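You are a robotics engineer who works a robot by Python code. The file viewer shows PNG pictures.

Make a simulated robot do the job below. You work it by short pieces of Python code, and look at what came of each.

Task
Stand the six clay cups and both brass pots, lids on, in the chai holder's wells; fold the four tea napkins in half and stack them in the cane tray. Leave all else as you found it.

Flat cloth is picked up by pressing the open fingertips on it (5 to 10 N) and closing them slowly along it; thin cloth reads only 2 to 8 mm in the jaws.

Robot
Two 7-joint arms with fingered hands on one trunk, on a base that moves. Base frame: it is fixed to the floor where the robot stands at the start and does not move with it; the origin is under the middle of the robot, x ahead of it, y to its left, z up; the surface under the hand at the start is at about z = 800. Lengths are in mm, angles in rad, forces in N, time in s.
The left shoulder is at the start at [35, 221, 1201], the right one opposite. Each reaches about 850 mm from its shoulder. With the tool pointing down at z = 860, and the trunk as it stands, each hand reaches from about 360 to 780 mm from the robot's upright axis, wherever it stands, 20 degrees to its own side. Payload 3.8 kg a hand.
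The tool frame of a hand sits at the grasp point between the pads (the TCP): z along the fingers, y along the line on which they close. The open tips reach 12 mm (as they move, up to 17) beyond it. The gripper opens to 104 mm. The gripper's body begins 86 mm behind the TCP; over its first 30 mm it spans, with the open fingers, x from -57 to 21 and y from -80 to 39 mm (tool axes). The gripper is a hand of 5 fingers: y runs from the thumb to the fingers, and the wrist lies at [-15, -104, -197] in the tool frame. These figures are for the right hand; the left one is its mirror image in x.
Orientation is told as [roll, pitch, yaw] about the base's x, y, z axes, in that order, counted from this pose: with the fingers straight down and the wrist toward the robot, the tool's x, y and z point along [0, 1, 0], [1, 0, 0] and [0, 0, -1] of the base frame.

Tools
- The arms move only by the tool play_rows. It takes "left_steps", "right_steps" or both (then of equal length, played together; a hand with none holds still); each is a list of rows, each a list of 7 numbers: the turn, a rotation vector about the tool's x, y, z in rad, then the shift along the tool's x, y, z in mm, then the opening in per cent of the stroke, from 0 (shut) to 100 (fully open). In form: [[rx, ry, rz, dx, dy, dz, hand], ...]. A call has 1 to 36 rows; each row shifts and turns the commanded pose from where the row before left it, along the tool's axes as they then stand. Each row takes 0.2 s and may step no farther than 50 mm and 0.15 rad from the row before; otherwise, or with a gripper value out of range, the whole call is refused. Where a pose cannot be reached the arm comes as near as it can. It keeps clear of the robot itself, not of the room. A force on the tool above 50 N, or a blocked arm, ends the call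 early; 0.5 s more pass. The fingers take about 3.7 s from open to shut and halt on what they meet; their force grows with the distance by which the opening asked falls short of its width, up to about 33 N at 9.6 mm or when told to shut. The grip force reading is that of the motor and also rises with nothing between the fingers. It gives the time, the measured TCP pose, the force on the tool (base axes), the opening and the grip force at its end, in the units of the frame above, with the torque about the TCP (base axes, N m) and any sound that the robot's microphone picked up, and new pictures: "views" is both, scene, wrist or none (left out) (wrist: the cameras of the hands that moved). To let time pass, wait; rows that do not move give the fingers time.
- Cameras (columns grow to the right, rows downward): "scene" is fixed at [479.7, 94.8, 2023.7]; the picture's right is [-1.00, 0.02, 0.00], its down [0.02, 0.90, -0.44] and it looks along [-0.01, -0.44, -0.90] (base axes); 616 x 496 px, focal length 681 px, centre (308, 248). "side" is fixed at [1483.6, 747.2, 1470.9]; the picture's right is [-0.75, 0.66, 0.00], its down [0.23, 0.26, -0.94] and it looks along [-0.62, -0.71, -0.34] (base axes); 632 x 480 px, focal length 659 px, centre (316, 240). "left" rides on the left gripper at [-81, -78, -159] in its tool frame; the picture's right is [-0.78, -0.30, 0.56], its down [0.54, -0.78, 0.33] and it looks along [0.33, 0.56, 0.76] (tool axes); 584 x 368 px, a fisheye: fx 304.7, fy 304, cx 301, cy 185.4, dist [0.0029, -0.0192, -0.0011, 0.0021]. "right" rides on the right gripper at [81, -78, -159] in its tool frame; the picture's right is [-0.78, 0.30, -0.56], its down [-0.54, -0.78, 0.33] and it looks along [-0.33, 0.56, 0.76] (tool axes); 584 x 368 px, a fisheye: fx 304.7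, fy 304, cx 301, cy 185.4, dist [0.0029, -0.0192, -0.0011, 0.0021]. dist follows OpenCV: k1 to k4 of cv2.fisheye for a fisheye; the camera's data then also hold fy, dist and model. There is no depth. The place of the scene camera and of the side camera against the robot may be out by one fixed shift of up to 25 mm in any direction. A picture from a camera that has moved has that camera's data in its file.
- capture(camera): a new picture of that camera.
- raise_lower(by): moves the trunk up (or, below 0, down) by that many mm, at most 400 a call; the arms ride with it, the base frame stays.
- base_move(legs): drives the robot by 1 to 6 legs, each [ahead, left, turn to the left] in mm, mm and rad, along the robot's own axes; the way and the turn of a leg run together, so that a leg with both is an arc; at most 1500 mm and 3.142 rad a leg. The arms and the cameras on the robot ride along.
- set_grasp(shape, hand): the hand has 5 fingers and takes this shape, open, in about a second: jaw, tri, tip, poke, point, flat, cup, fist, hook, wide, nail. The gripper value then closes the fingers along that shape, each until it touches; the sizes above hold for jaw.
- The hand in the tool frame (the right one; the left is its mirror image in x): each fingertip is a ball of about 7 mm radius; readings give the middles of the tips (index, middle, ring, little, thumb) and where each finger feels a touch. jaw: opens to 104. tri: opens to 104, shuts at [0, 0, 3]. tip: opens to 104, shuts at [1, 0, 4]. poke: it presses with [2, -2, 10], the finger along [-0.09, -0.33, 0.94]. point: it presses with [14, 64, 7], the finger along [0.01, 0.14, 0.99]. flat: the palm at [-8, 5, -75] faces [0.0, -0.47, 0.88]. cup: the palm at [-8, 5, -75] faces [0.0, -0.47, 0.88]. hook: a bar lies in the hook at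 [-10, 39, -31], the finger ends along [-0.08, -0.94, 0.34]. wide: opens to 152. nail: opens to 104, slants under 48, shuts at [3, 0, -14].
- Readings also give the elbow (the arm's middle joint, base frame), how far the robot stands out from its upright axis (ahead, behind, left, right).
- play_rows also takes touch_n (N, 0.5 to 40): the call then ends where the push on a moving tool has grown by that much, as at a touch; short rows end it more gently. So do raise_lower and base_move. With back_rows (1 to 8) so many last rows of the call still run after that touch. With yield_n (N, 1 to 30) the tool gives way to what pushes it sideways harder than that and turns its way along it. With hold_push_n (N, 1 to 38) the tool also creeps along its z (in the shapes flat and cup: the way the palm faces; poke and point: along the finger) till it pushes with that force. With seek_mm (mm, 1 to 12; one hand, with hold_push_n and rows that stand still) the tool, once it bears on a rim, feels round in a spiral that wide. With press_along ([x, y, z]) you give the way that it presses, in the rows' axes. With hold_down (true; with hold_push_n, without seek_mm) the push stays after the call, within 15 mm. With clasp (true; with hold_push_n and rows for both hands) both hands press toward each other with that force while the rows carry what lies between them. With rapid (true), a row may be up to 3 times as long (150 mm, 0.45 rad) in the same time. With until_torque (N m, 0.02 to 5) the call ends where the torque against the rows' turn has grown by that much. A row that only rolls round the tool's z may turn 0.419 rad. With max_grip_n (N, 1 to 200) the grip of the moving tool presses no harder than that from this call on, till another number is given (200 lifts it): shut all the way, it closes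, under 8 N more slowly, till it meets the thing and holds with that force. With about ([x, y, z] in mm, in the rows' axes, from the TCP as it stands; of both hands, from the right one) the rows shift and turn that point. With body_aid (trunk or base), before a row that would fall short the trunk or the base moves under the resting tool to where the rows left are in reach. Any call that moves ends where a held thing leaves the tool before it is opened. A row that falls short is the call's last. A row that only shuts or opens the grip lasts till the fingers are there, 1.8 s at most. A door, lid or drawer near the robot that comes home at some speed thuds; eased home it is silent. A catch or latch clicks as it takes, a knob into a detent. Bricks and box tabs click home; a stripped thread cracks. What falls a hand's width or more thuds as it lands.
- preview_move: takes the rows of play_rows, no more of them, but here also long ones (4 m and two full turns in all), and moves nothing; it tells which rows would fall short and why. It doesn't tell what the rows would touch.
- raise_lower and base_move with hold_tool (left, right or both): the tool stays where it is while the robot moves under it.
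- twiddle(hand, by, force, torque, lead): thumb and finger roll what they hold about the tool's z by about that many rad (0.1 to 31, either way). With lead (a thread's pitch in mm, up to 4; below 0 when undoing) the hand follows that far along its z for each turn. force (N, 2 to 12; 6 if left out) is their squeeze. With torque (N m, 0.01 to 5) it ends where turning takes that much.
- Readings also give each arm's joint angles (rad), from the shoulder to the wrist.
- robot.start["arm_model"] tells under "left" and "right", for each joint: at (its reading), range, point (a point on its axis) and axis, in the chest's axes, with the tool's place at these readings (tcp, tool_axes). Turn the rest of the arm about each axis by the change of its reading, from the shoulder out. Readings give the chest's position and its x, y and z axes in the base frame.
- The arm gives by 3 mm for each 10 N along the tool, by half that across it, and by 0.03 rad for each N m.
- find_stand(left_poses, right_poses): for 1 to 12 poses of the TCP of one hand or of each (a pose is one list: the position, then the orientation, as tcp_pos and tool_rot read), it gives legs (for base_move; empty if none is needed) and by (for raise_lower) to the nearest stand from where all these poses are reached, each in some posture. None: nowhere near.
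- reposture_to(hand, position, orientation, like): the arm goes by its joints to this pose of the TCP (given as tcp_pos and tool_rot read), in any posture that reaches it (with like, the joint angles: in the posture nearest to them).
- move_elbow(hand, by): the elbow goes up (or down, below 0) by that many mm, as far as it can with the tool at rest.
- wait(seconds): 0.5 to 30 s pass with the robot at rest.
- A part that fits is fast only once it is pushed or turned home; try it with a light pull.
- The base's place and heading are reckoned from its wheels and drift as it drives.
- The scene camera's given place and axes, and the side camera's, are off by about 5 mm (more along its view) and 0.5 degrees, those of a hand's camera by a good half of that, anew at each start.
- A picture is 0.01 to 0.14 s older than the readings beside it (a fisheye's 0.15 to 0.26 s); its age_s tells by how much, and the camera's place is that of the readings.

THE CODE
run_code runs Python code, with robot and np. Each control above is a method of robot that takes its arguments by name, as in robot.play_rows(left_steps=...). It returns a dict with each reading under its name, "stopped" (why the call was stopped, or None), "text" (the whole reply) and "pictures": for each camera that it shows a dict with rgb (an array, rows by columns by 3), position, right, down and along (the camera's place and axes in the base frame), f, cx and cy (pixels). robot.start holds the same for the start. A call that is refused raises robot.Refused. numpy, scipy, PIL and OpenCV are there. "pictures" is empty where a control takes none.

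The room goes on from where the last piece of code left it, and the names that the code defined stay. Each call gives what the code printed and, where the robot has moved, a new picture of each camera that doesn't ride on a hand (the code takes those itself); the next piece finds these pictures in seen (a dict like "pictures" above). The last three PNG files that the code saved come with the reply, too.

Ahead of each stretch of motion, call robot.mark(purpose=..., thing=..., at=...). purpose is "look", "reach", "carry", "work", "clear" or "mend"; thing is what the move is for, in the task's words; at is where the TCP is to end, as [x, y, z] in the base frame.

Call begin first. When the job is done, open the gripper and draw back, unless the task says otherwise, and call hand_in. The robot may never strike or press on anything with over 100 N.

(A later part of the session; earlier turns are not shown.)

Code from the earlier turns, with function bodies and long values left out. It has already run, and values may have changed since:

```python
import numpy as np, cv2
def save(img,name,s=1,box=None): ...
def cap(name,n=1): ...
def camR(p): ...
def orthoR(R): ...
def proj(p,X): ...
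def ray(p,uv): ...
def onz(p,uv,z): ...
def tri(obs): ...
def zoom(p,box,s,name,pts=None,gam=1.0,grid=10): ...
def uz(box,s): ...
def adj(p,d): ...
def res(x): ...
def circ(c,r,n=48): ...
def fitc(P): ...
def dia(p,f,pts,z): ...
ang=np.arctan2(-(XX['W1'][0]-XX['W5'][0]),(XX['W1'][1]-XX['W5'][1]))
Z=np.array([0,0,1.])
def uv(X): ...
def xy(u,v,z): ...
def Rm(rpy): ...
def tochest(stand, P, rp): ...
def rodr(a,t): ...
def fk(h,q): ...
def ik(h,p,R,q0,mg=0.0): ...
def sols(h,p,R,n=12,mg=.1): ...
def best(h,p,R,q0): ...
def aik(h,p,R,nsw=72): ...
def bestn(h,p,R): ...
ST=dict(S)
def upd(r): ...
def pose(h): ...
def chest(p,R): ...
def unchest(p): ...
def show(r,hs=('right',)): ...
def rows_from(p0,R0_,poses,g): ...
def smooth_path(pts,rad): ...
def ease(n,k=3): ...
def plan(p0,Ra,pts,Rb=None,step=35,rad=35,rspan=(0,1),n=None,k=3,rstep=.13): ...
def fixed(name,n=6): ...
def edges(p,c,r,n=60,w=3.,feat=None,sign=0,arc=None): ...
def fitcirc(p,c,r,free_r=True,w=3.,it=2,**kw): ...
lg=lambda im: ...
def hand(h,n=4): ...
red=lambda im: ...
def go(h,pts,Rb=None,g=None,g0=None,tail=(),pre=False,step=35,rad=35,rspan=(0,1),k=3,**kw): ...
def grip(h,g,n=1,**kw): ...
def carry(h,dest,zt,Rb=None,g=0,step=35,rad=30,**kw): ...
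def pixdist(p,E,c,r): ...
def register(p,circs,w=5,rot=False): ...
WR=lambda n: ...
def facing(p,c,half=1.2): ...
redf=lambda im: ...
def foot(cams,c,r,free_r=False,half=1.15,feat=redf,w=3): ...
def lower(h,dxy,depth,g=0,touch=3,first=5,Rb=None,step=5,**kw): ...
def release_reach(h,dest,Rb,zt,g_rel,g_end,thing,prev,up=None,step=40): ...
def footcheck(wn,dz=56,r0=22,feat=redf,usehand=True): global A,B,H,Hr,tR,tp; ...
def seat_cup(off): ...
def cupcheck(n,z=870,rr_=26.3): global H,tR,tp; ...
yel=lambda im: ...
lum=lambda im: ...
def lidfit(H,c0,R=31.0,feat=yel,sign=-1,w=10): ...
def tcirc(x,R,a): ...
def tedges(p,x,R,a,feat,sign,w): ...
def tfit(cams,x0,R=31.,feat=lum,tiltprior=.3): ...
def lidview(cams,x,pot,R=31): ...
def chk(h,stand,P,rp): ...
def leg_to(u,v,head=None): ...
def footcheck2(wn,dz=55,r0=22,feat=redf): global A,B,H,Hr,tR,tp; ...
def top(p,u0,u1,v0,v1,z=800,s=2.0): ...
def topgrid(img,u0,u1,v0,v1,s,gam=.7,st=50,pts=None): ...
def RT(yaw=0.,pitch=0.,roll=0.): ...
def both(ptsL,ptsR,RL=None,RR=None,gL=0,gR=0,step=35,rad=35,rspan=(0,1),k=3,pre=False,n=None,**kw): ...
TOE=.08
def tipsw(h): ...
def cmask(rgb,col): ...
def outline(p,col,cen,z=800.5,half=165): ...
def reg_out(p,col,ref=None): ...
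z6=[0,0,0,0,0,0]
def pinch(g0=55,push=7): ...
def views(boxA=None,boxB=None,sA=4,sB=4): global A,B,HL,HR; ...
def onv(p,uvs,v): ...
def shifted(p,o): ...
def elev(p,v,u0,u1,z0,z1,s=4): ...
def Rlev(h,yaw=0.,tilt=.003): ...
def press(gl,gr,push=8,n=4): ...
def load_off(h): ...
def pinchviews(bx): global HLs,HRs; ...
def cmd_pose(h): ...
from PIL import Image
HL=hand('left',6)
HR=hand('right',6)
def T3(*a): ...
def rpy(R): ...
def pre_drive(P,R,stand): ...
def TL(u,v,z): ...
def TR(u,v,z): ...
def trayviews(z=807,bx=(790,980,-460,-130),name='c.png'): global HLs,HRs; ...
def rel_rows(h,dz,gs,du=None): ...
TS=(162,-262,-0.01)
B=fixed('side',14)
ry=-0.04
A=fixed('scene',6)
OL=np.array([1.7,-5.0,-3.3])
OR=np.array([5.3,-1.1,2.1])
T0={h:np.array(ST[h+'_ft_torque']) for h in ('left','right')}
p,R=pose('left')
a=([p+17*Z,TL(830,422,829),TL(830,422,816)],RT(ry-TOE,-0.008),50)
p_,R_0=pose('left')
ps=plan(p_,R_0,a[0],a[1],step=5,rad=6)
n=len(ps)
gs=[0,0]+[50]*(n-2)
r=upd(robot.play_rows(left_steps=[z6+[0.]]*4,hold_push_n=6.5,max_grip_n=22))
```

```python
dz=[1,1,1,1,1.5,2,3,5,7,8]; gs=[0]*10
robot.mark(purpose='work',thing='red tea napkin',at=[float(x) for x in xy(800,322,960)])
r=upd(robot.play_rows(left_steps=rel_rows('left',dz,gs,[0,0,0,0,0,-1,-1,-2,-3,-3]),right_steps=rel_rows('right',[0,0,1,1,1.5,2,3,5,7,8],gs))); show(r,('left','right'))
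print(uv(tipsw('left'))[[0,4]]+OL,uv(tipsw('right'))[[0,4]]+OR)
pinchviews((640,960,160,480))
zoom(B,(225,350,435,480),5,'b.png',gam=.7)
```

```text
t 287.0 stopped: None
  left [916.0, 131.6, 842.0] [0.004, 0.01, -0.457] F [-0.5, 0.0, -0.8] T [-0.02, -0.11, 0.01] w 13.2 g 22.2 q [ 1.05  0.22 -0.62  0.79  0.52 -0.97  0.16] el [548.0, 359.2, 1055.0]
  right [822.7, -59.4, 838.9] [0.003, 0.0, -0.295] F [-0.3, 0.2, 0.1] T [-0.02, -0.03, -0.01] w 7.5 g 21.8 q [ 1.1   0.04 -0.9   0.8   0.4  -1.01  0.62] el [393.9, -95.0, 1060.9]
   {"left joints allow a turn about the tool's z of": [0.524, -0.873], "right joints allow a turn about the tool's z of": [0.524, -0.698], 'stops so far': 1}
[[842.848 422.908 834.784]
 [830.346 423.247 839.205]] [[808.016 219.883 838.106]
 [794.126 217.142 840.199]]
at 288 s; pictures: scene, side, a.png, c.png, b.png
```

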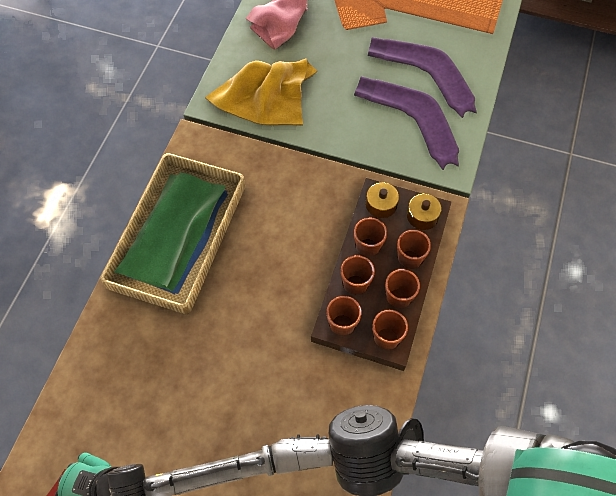

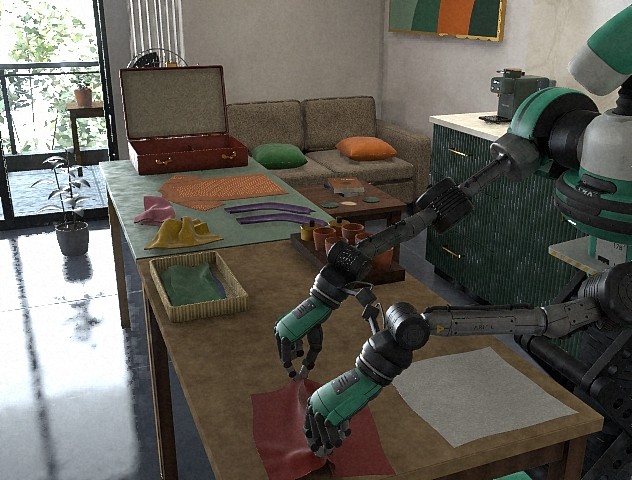

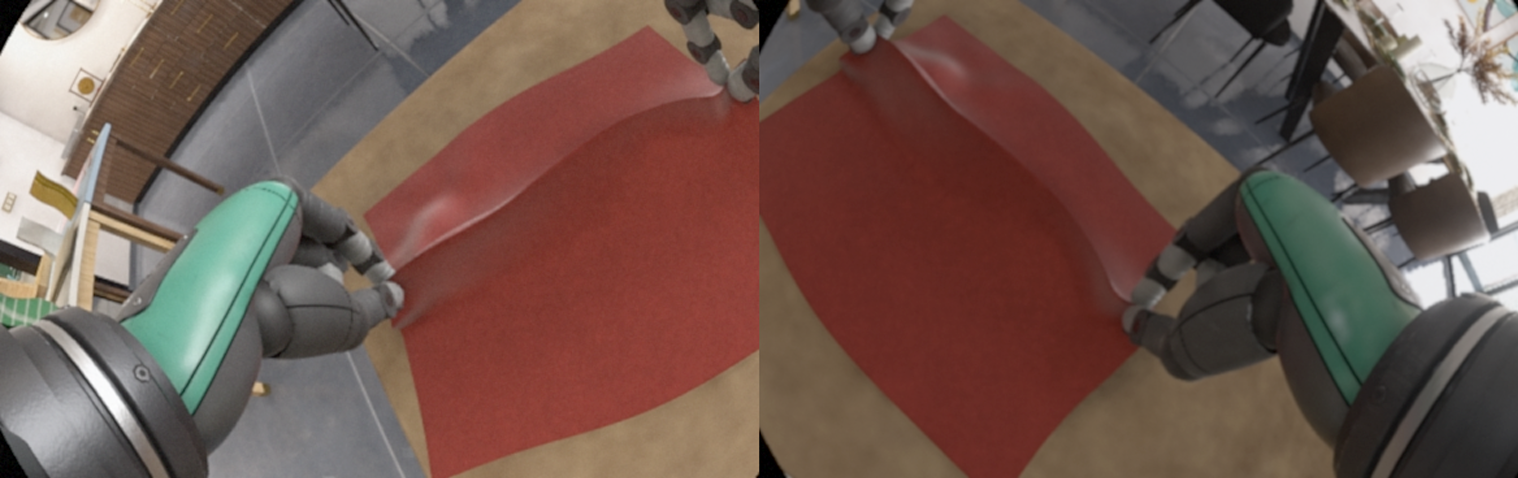

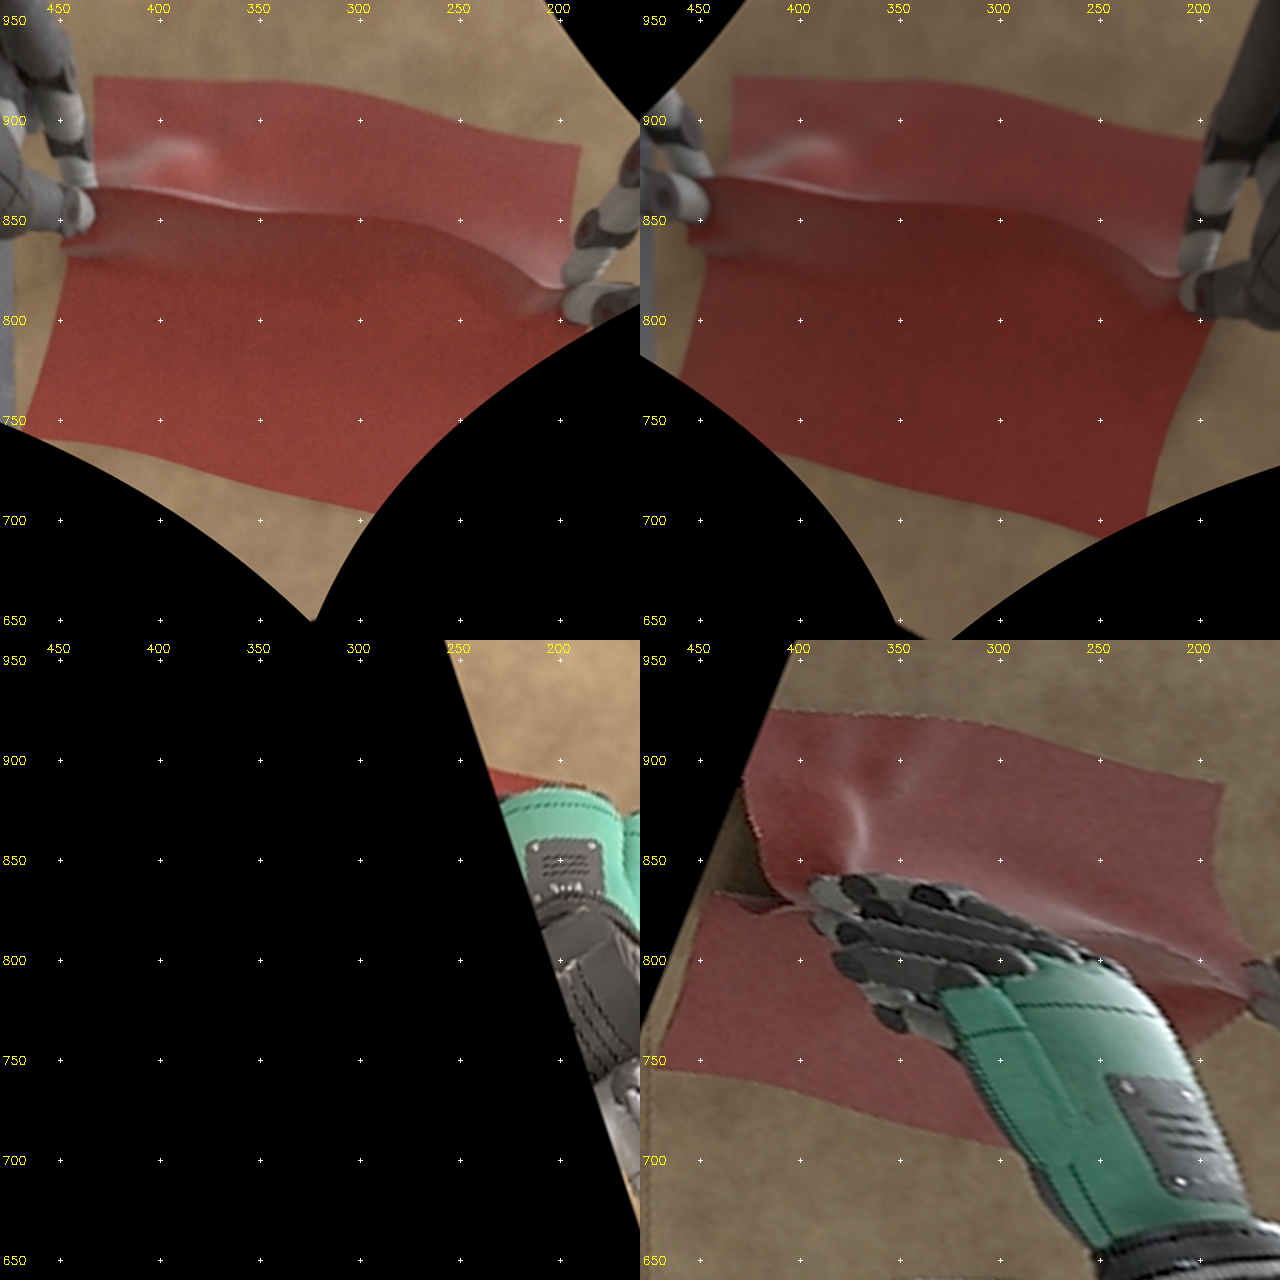

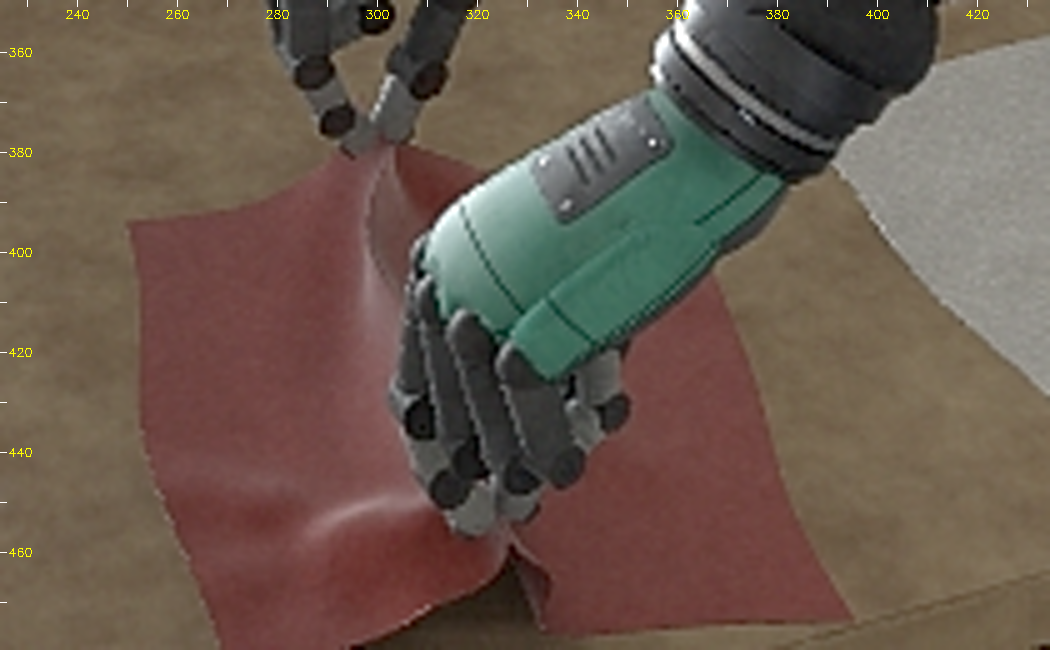

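```python
def poff(h):
    t=np.array(ST[h+'_fingertips'])[[0,4]].mean(0); return np.array([t[0],t[1],0.])
def PL(u,v,z,R): return TL(u,v,z)-R@poff('left')
def PR(u,v,z,R): return TR(u,v,z)-R@poff('right')
print(poff('left'),poff('right'))
sp=211
Rl0,Rr0=RT(-TOE,.3),RT(TOE,.3)
pl,Rl=pre_drive(PL(880,-296+sp/2,1005,Rl0),Rl0,TS); pr,Rr=pre_drive(PR(880,-296-sp/2,1005,Rr0),Rr0,TS)
print(uv(pl),uv(pr))
robot.mark(purpose='carry',thing='red tea napkin',at=[float(x) for x in xy(880,-296,1005)])
a=([PL(820,424,935,RT(-TOE)),PL(822,390,988,RT(-TOE)),pl],[PR(806,215,935,RT(TOE)),PR(815,180,988,RT(TOE)),pr],Rl,Rr)
print(both(*a,step=17,rad=40,rspan=(.25,1),pre=True)[1][:200])
r=both(*a,step=17,rad=40,rspan=(.25,1))
views((20,380,220,496),(220,240,400,420),3,5)
```

```text
[-0.05 15.55  0.  ] [0.85 0.5  0.  ]
[ 808.376  334.624 1003.705] [ 820.576  117.676 1002.752]
every row is in reach
left fingertips at the last pose, as now bent (base frame): [[893.0, 36.0, 1007.0], [860.0, 61.0, 1058.0], [862.0, 78.0, 1066.0], [864.0, 90.0, 1070.0], [880.0, 41.0, 1007.0]]
ri
t 291.4 stopped: None
  left [874.0, 44.7, 1003.4] [0.0, -0.299, -0.422] F [-0.3, -0.3, -0.1] T [0.02, -0.06, 0.03] w 13.0 g 22.1 q [ 1.02  0.24 -0.66  1.36  0.25 -1.17  0.53] el [543.9, 365.1, 1046.2]
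  right [812.8, -163.8, 1002.1] [0.003, -0.299, -0.257] F [0.0, 0.2, -0.1] T [-0.02, -0.01, -0.01] w 7.2 g 22.2 q [ 1.09  0.41 -0.76  1.33  0.44 -1.07  0.54] el [344.1, -193.1, 1069.2]
   {"left joints allow a turn about the tool's z of": [1.396, -1.396], "right joints allow a turn about the tool's z of": [1.396, -1.222], 'stops so far': 1}
at 293 s; pictures: scene, side, a.png, b.png, c.png
```

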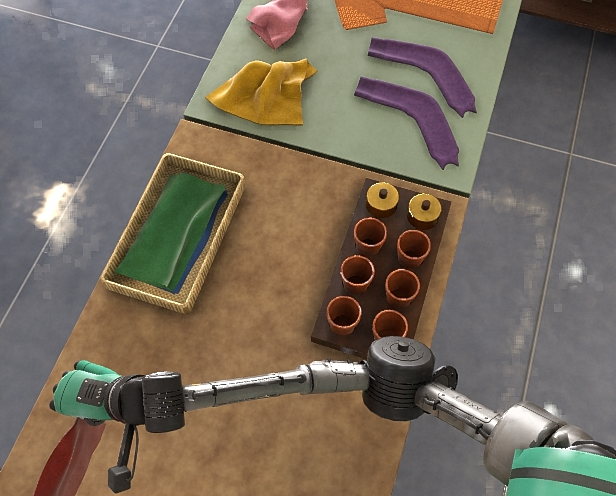

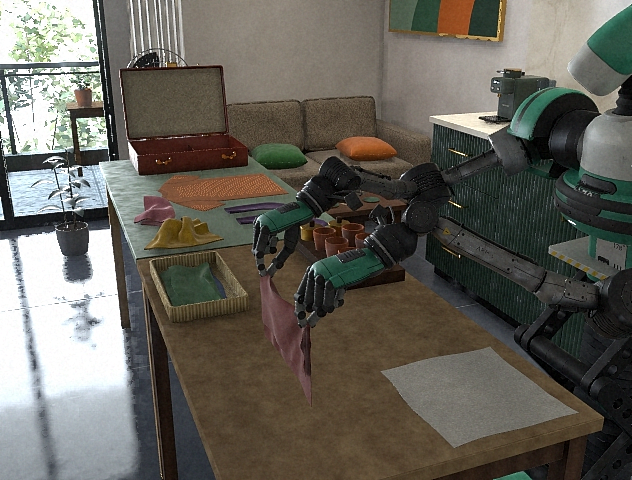

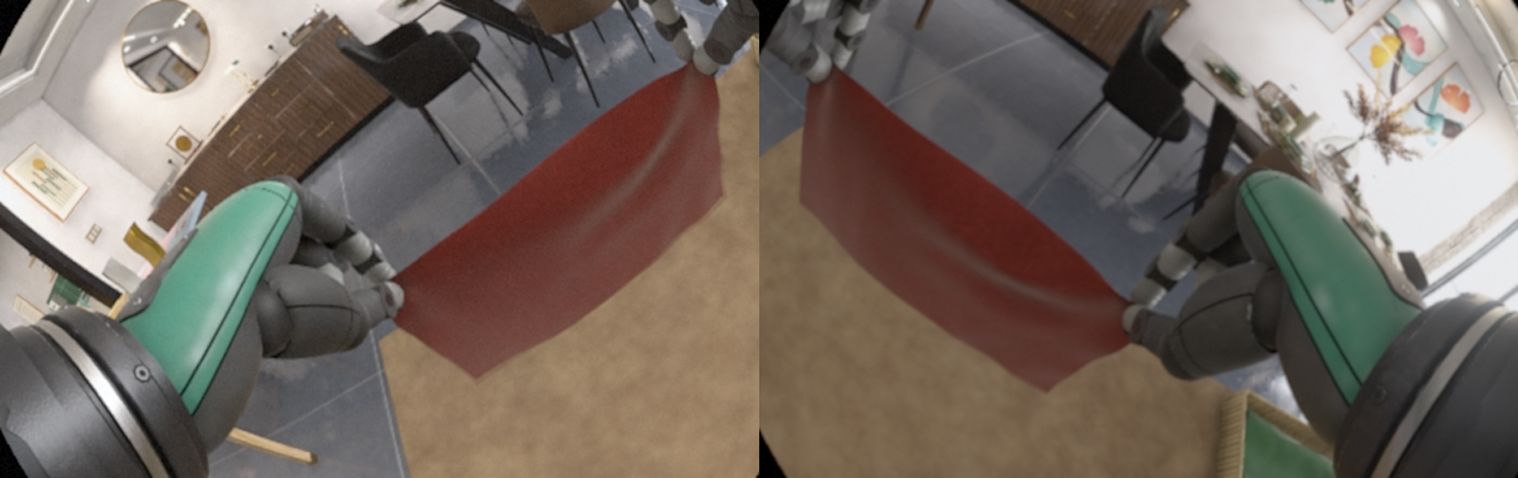

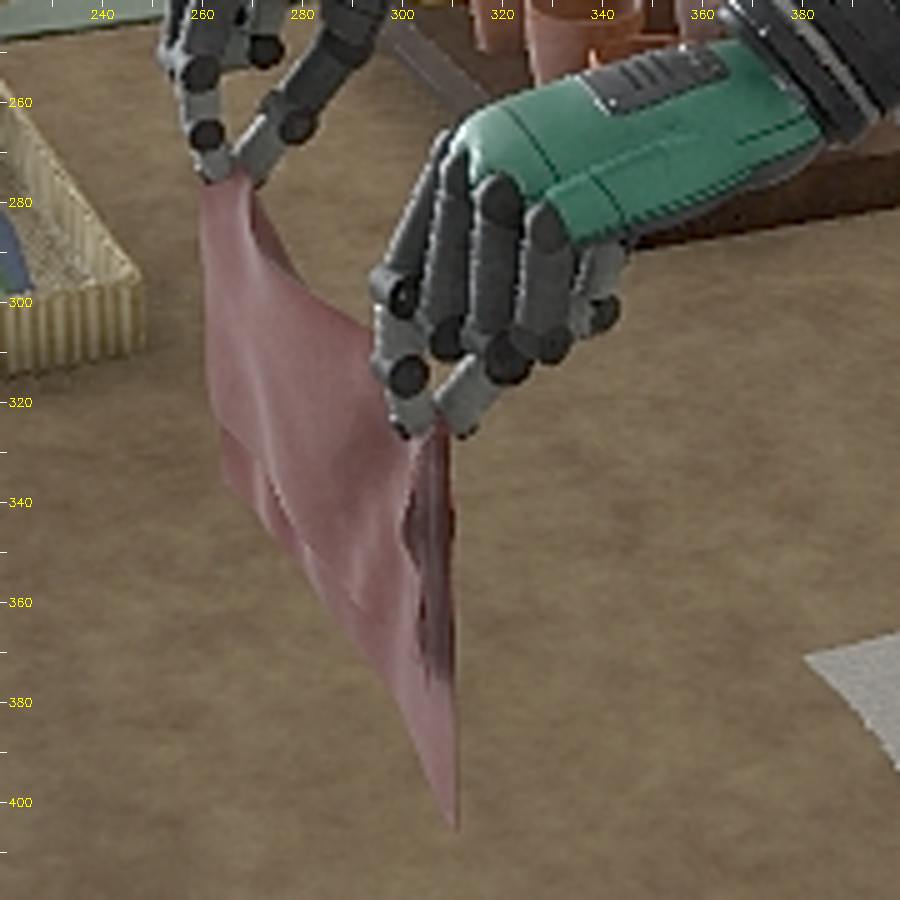

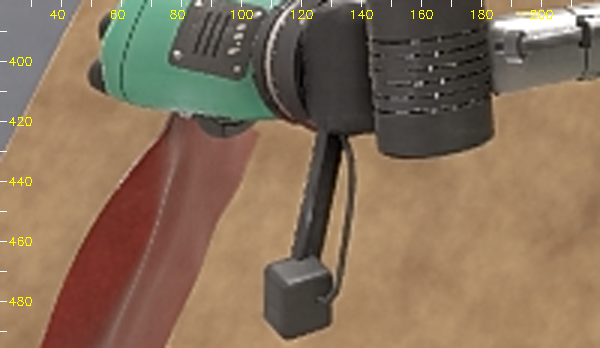

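```python
B=fixed('side',14); zoom(B,(250,260,325,412),6,'a.png',gam=.7)
HLs,HRs=shifted(HL,OL),shifted(HR,OR)
print(uv(tipsw('left'))[[0,4]].mean(0)+OL,uv(tipsw('right'))[[0,4]].mean(0)+OR)
r_=tri([(B,(311,406)),(HLs,(476/1.3,379/1.3)),(HRs,((800-759)/1.3,202/1.3))]); print(r_[1],uv(r_[0]))
r_=tri([(B,(264,335)),(A,(106,424)),(HLs,(724/1.3,195/1.3)),(HRs,((1047-759)/1.3,392/1.3))]); print(r_[1],uv(r_[0]))
print(onv(B,np.array([[305,376]]),345),onv(B,np.array([[262.5,323]]),102),onv(B,np.array([[290,358]]),250))
```

```text
[ 825.865  327.693 1003.199] [ 827.088  116.86  1002.582]
[array([-0.1,  0. ]), array([0.8, 0.3]), array([-0.1, -0.9])] [833.998 351.2   863.774]
[array([0.5, 0.4]), array([-1.3, -0. ]), array([ 1.1, -0.4]), array([-0. ,  0.5])] [832.013 103.369 865.049]
[[841.416 345.    916.588]] [[834.785 102.    891.258]] [[832.431 250.    895.222]]
at 294 s; pictures: a.png
```

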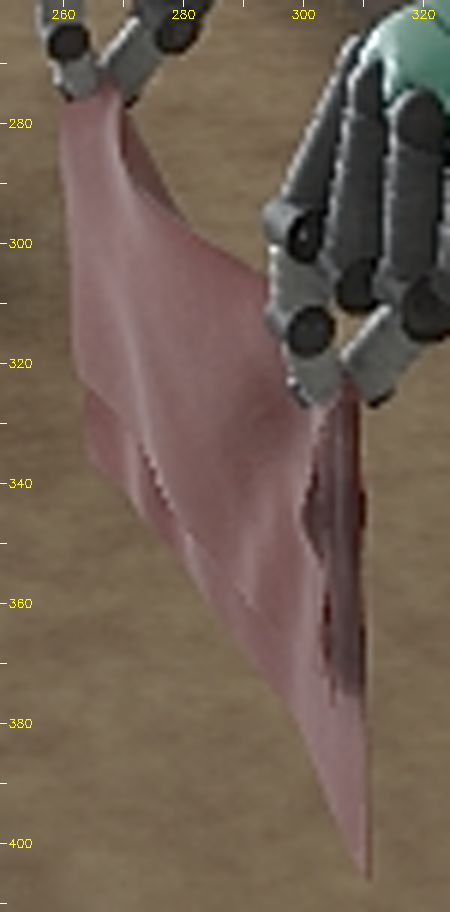

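```python
Ab=fixed('scene',8); Bb=fixed('side',8)
r=upd(robot.base_move(legs=[leg_to(TS[0],TS[1],ang+TS[2])])); show(r,('left','right')); print(r['robot x, y, heading'],uv(np.r_[r['robot x, y, heading'][:2],0]))
print(uv(pose('left')[0]),uv(pose('right')[0]))
views((90,130,260,320),(130,180,260,330),4,6)
bx=(770,1000,-480,-110)
HLs,HRs=shifted(HL,OL),shifted(HR,OR)
Image.fromarray(np.vstack([np.hstack([topgrid(top(p_,*bx,z=836,s=2),*bx,2) for p_ in pp]) for pp in ((HLs,HRs),(Ab,A))])).save('c.png')
```

```text
t 297.6 stopped: None
  left [760.2, -434.9, 1003.0] [0.002, -0.299, -0.429] F [-0.4, -0.3, -0.5] T [-0.01, -0.09, 0.02] w 13.0 g 22.1 q [ 1.02  0.24 -0.66  1.36  0.25 -1.17  0.54] el [433.1, -111.8, 1045.9]
  right [698.7, -643.0, 1002.3] [0.004, -0.299, -0.264] F [-0.1, -0.3, 0.0] T [0.04, 0.01, 0.03] w 7.2 g 22.2 q [ 1.09  0.41 -0.76  1.33  0.44 -1.07  0.54] el [229.9, -668.0, 1069.9]
   {'stops so far': 1}
[75.9, -273.3, -0.357] [ 162.807 -232.266    0.   ]
[ 861.789 -156.081 1003.   ] [ 873.311 -372.772 1002.3  ]
at 299 s; pictures: scene, side, a.png, b.png, c.png
```

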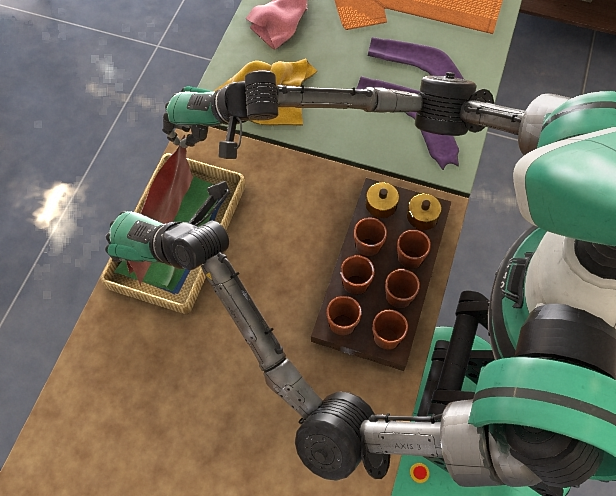

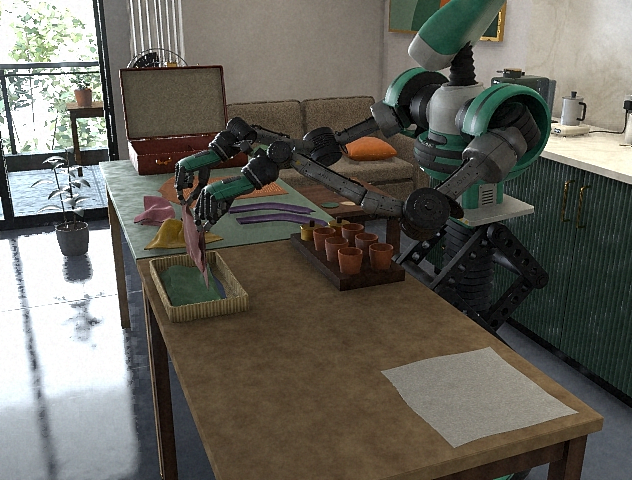

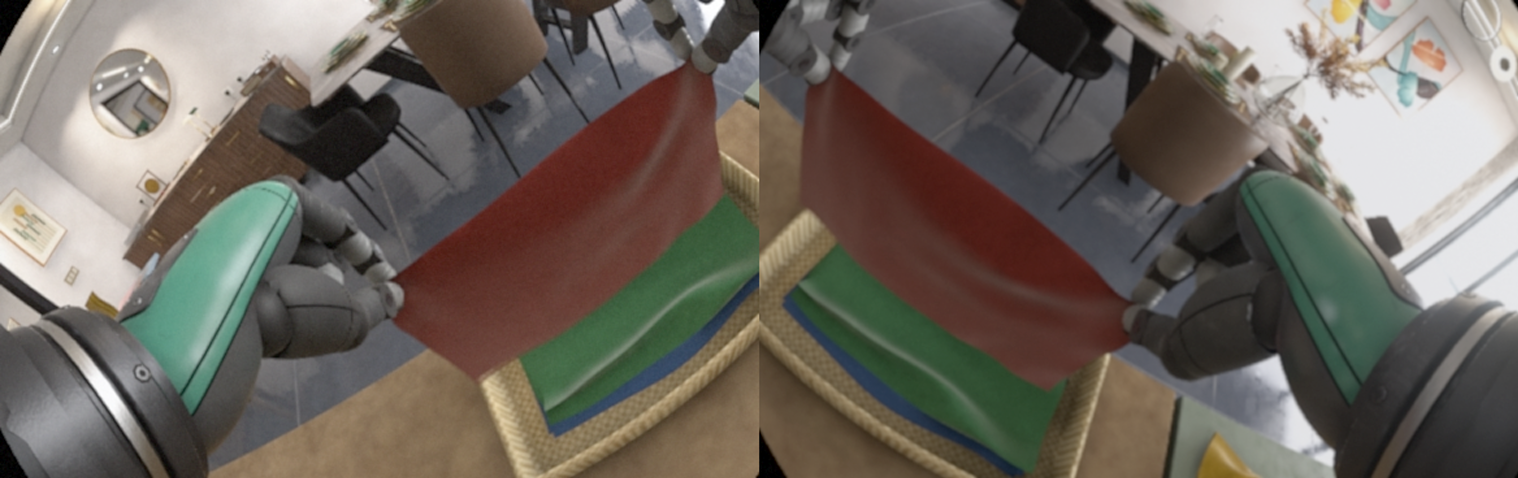

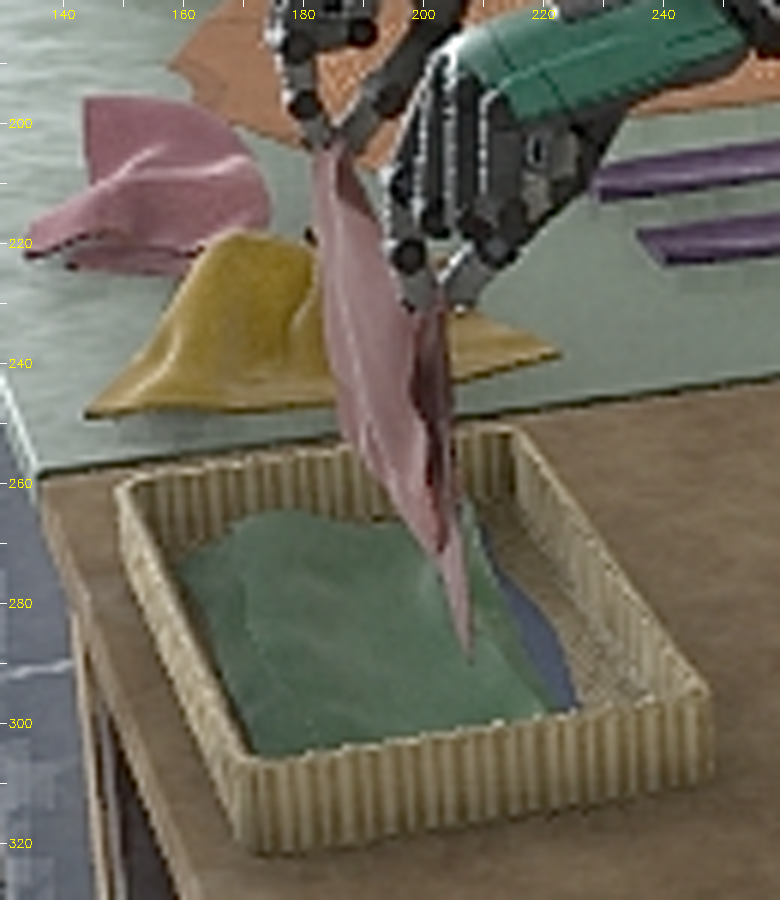

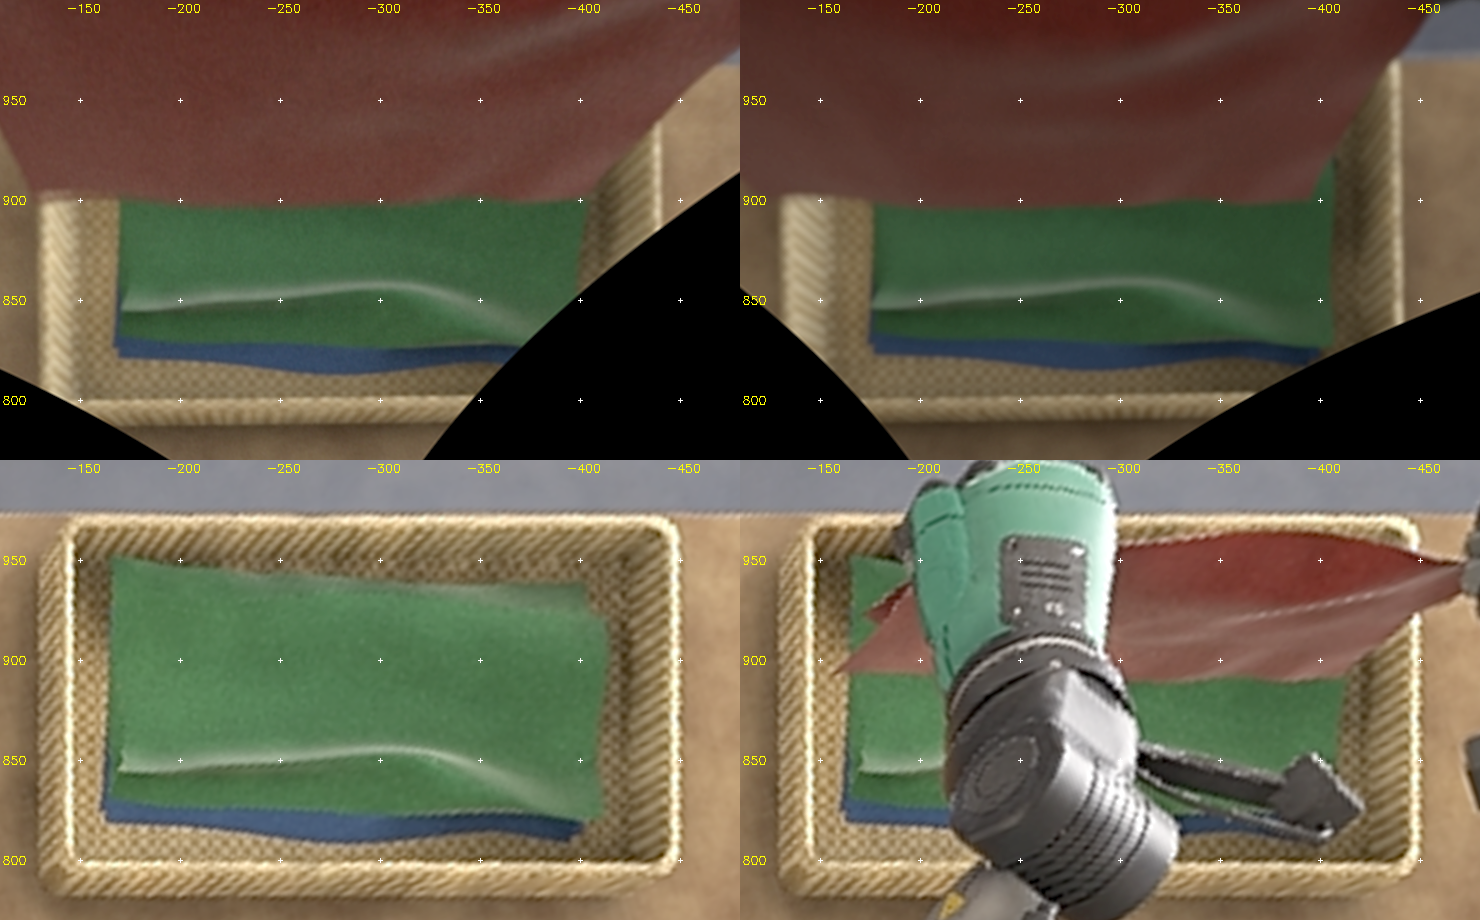

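```python
OL=OL+[-3.5,-10.5,0]; OR=OR+[-4.5,-10,0]
vl,vr=-195.5,-406.5
Rl0,Rr0=RT(-TOE,.45),RT(TOE,.45)
a=([PL(908,vl+3,998,Rl0),PL(933,vl,978,Rl0),PL(933,vl,953,Rl0),PL(912,vl,934,Rl0)],[PR(905,vr+3,998,Rr0),PR(930,vr,976,Rr0),PR(930,vr,952,Rr0),PR(912,vr,938,Rr0)],Rl0,Rr0)
n_,t_=both(*a,step=11,rad=12,rspan=(0,.6),pre=True); print(n_,t_[:300])
if t_.startswith('every'):
    r=both(*a,step=11,rad=12,rspan=(0,.6))
    views((90,130,260,320),(130,200,260,330),4,6)
```

```text
14 every row is in reach
left fingertips at the last pose, as now bent (base frame): [[808.0, -477.0, 938.0], [768.0, -449.0, 982.0], [769.0, -432.0, 989.0], [771.0, -420.0, 992.0], [795.0, -472.0, 936.0]]
right fingertips at the last pose, as now bent (base frame): [[734.0, -677.0, 937.0], [697.0, -67
t 302.2 stopped: None
  left [788.3, -468.7, 931.3] [0.0, -0.445, -0.422] F [-0.4, 0.0, 0.0] T [-0.01, -0.05, 0.01] w 13.0 g 21.7 q [ 0.95  0.15 -0.7   1.13  0.01 -0.82  0.67] el [415.1, -135.9, 1026.1]
  right [726.3, -676.8, 935.9] [-0.002, -0.45, -0.256] F [0.0, 0.5, 0.5] T [-0.03, 0.08, -0.04] w 7.2 g 21.6 q [ 0.99  0.38 -0.75  1.15  0.29 -0.7   0.56] el [220.0, -656.0, 1043.0]
   {"left joints allow a turn about the tool's z of": [1.222, -1.047], "right joints allow a turn about the tool's z of": [1.396, -1.047], 'stops so far': 1}
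at 302 s; pictures: scene, side, a.png, b.png, c.png
```

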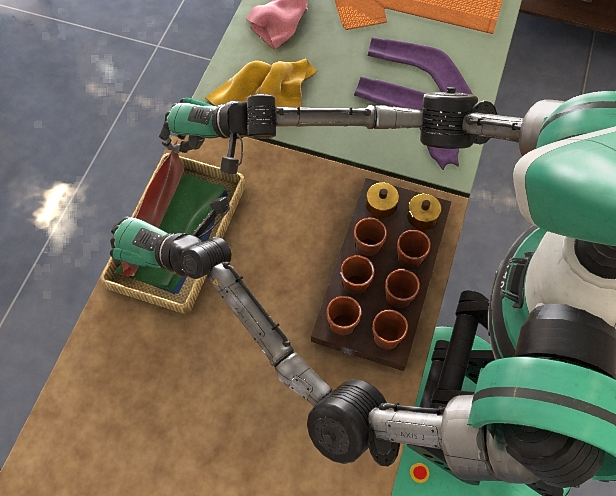

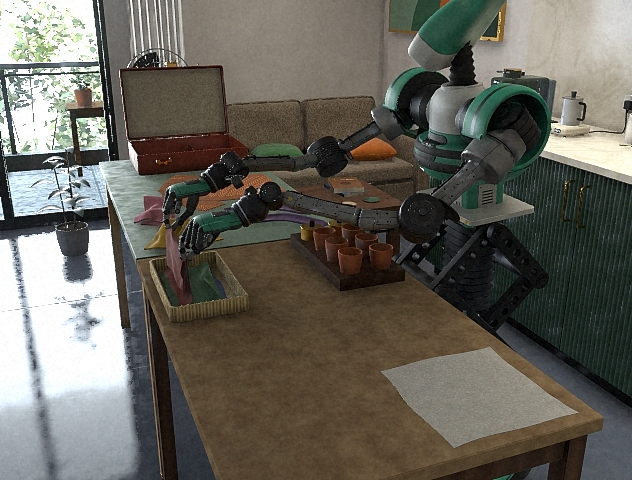

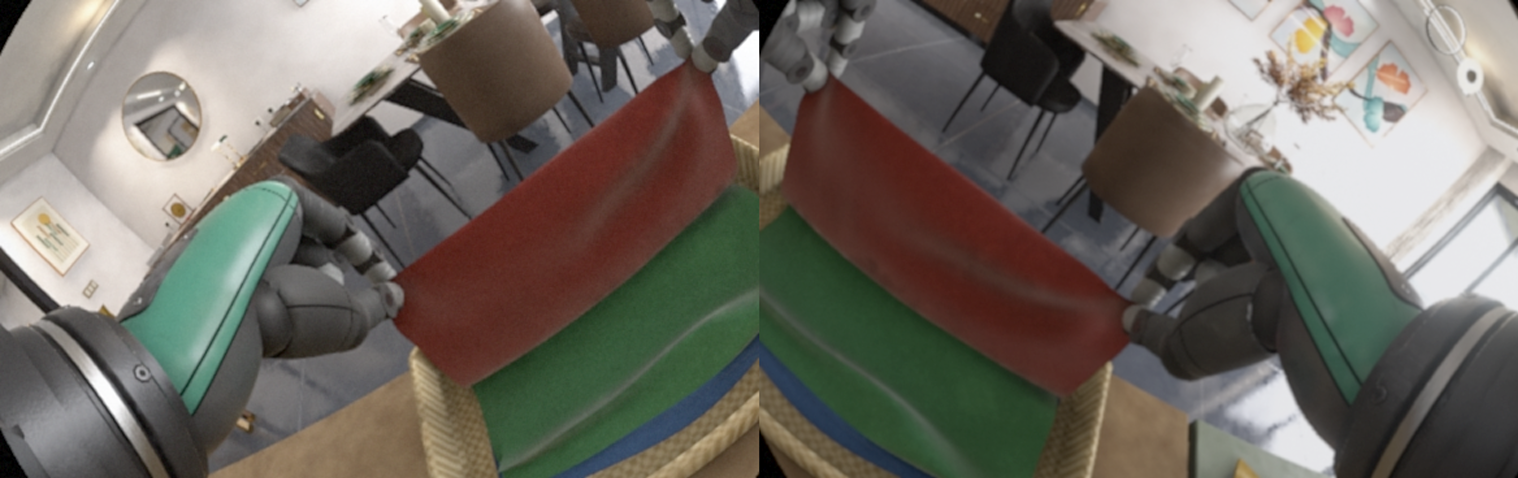

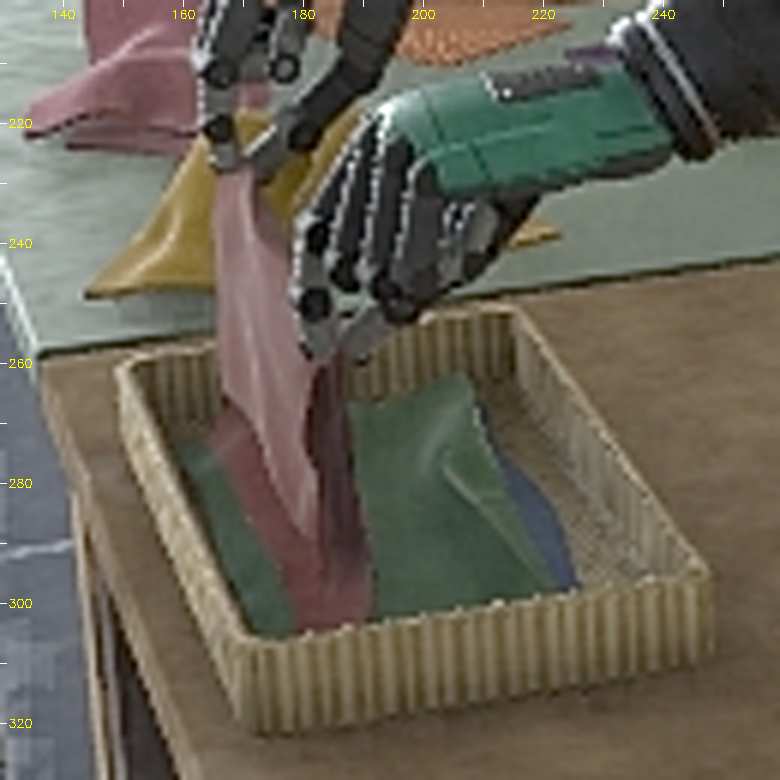

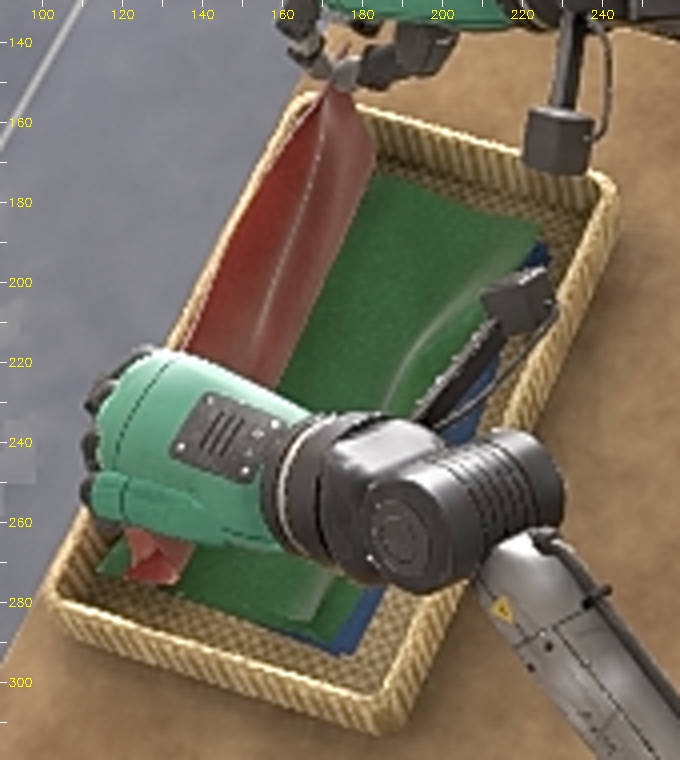

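```python
B=fixed('side',14); zoom(B,(150,220,205,312),11,'a.png',gam=.7)
A=fixed('scene',10); zoom(A,(100,245,160,295),12,'b.png',gam=.7)
print(uv(onz(A,np.array([[120,273.5]]),822)),uv(onz(B,np.array([[164.5,273],[170,284],[176,294],[178.5,303]]),822)))
print(onv(B,np.array([[167,265]]),-420),onv(B,np.array([[173,273]]),-350),onv(B,np.array([[178,285]]),-270),onv(B,np.array([[183,295]]),-178))
print(uv(tipsw('left'))[[0,4]].mean(0)+OL,uv(tipsw('right'))[[0,4]].mean(0)+OR)
```

```text
[[ 945.23  -170.552  822.   ]] [[ 942.417 -378.156  822.   ]
 [ 941.768 -304.698  822.   ]
 [ 939.055 -241.811  822.   ]
 [ 942.861 -191.154  822.   ]]
[[ 928.639 -420.     825.709]] [[ 925.696 -350.     830.477]] [[ 928.403 -270.     831.522]] [[ 933.651 -178.     845.964]]
[ 912.413 -195.304  933.295] [ 912.594 -405.366  936.169]
at 302 s; pictures: a.png, b.png
```

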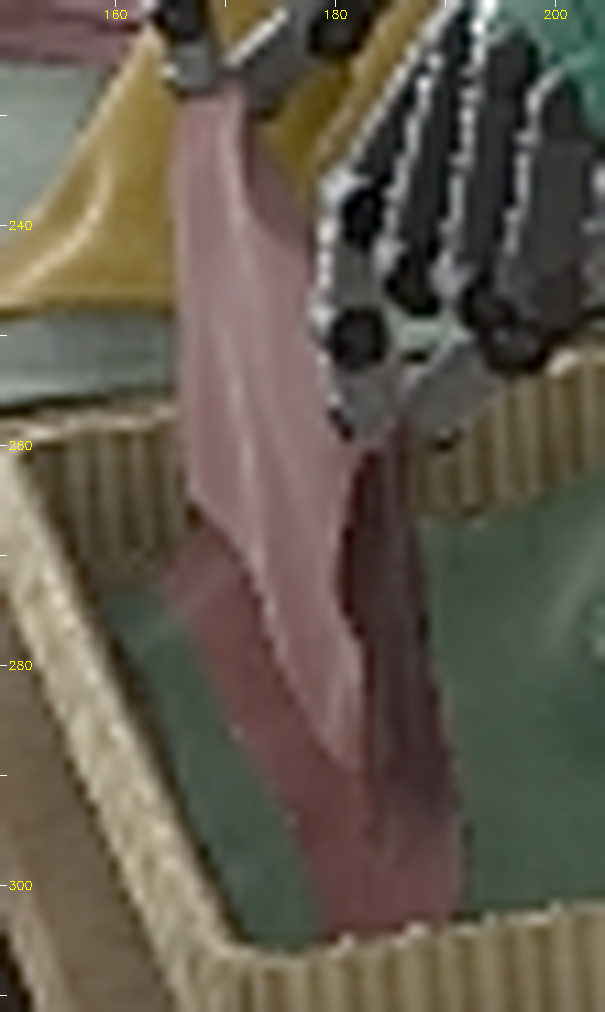

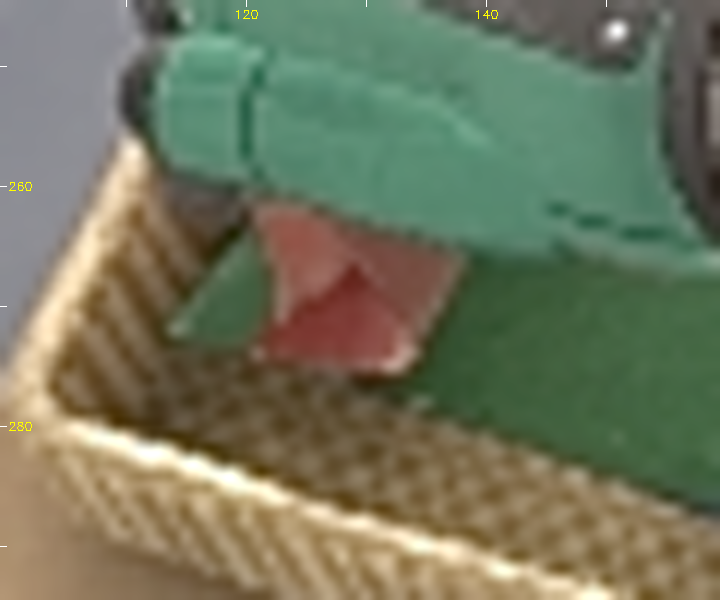

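```python
R1l,R1r=RT(-TOE,.15),RT(TOE,.15); Rm_l=RT(-TOE,.3)
a=([PL(926,vl,929,Rl0),PL(925,vl,907,Rl0),PL(896,vl,876,Rm_l),PL(864,vl,840,R1l)],[PR(928,vr,938,Rr0),PR(927,vr,922,Rr0),PR(886,vr,881,Rr0),PR(841,vr,843,R1r)],R1l,R1r)
n_,t_=both(*a,step=9,rad=6,rspan=(.28,1),pre=True); print(n_,t_[:200])
if t_.startswith('every'):
    r=both(*a,step=9,rad=6,rspan=(.28,1))
    views((90,130,260,320),(130,200,260,330),4,6); trayviews(820)
```

```text
19 every row is in reach
left fingertips at the last pose, as now bent (base frame): [[763.0, -461.0, 841.0], [736.0, -439.0, 897.0], [740.0, -423.0, 905.0], [742.0, -411.0, 910.0], [750.0, -457.0, 843.0
t 306.8 stopped: None
  left [742.6, -452.5, 841.0] [-0.003, -0.154, -0.419] F [-0.2, 0.1, -0.3] T [-0.05, -0.07, -0.01] w 13.0 g 21.6 q [ 0.91  0.13 -0.72  1.05  0.18 -0.96  0.58] el [406.0, -139.0, 1016.0]
  right [659.0, -653.8, 840.7] [-0.002, -0.146, -0.26] F [-0.2, 0.1, 0.3] T [0.0, 0.0, 0.01] w 7.2 g 21.7 q [ 0.9   0.42 -0.81  1.21  0.44 -0.91  0.52] el [199.0, -659.1, 1024.1]
   {"left joints allow a turn about the tool's z of": [1.047, -0.873], "right joints allow a turn about the tool's z of": [1.396, -1.047], 'stops so far': 1}
at 309 s; pictures: scene, side, a.png, b.png, c.png
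```

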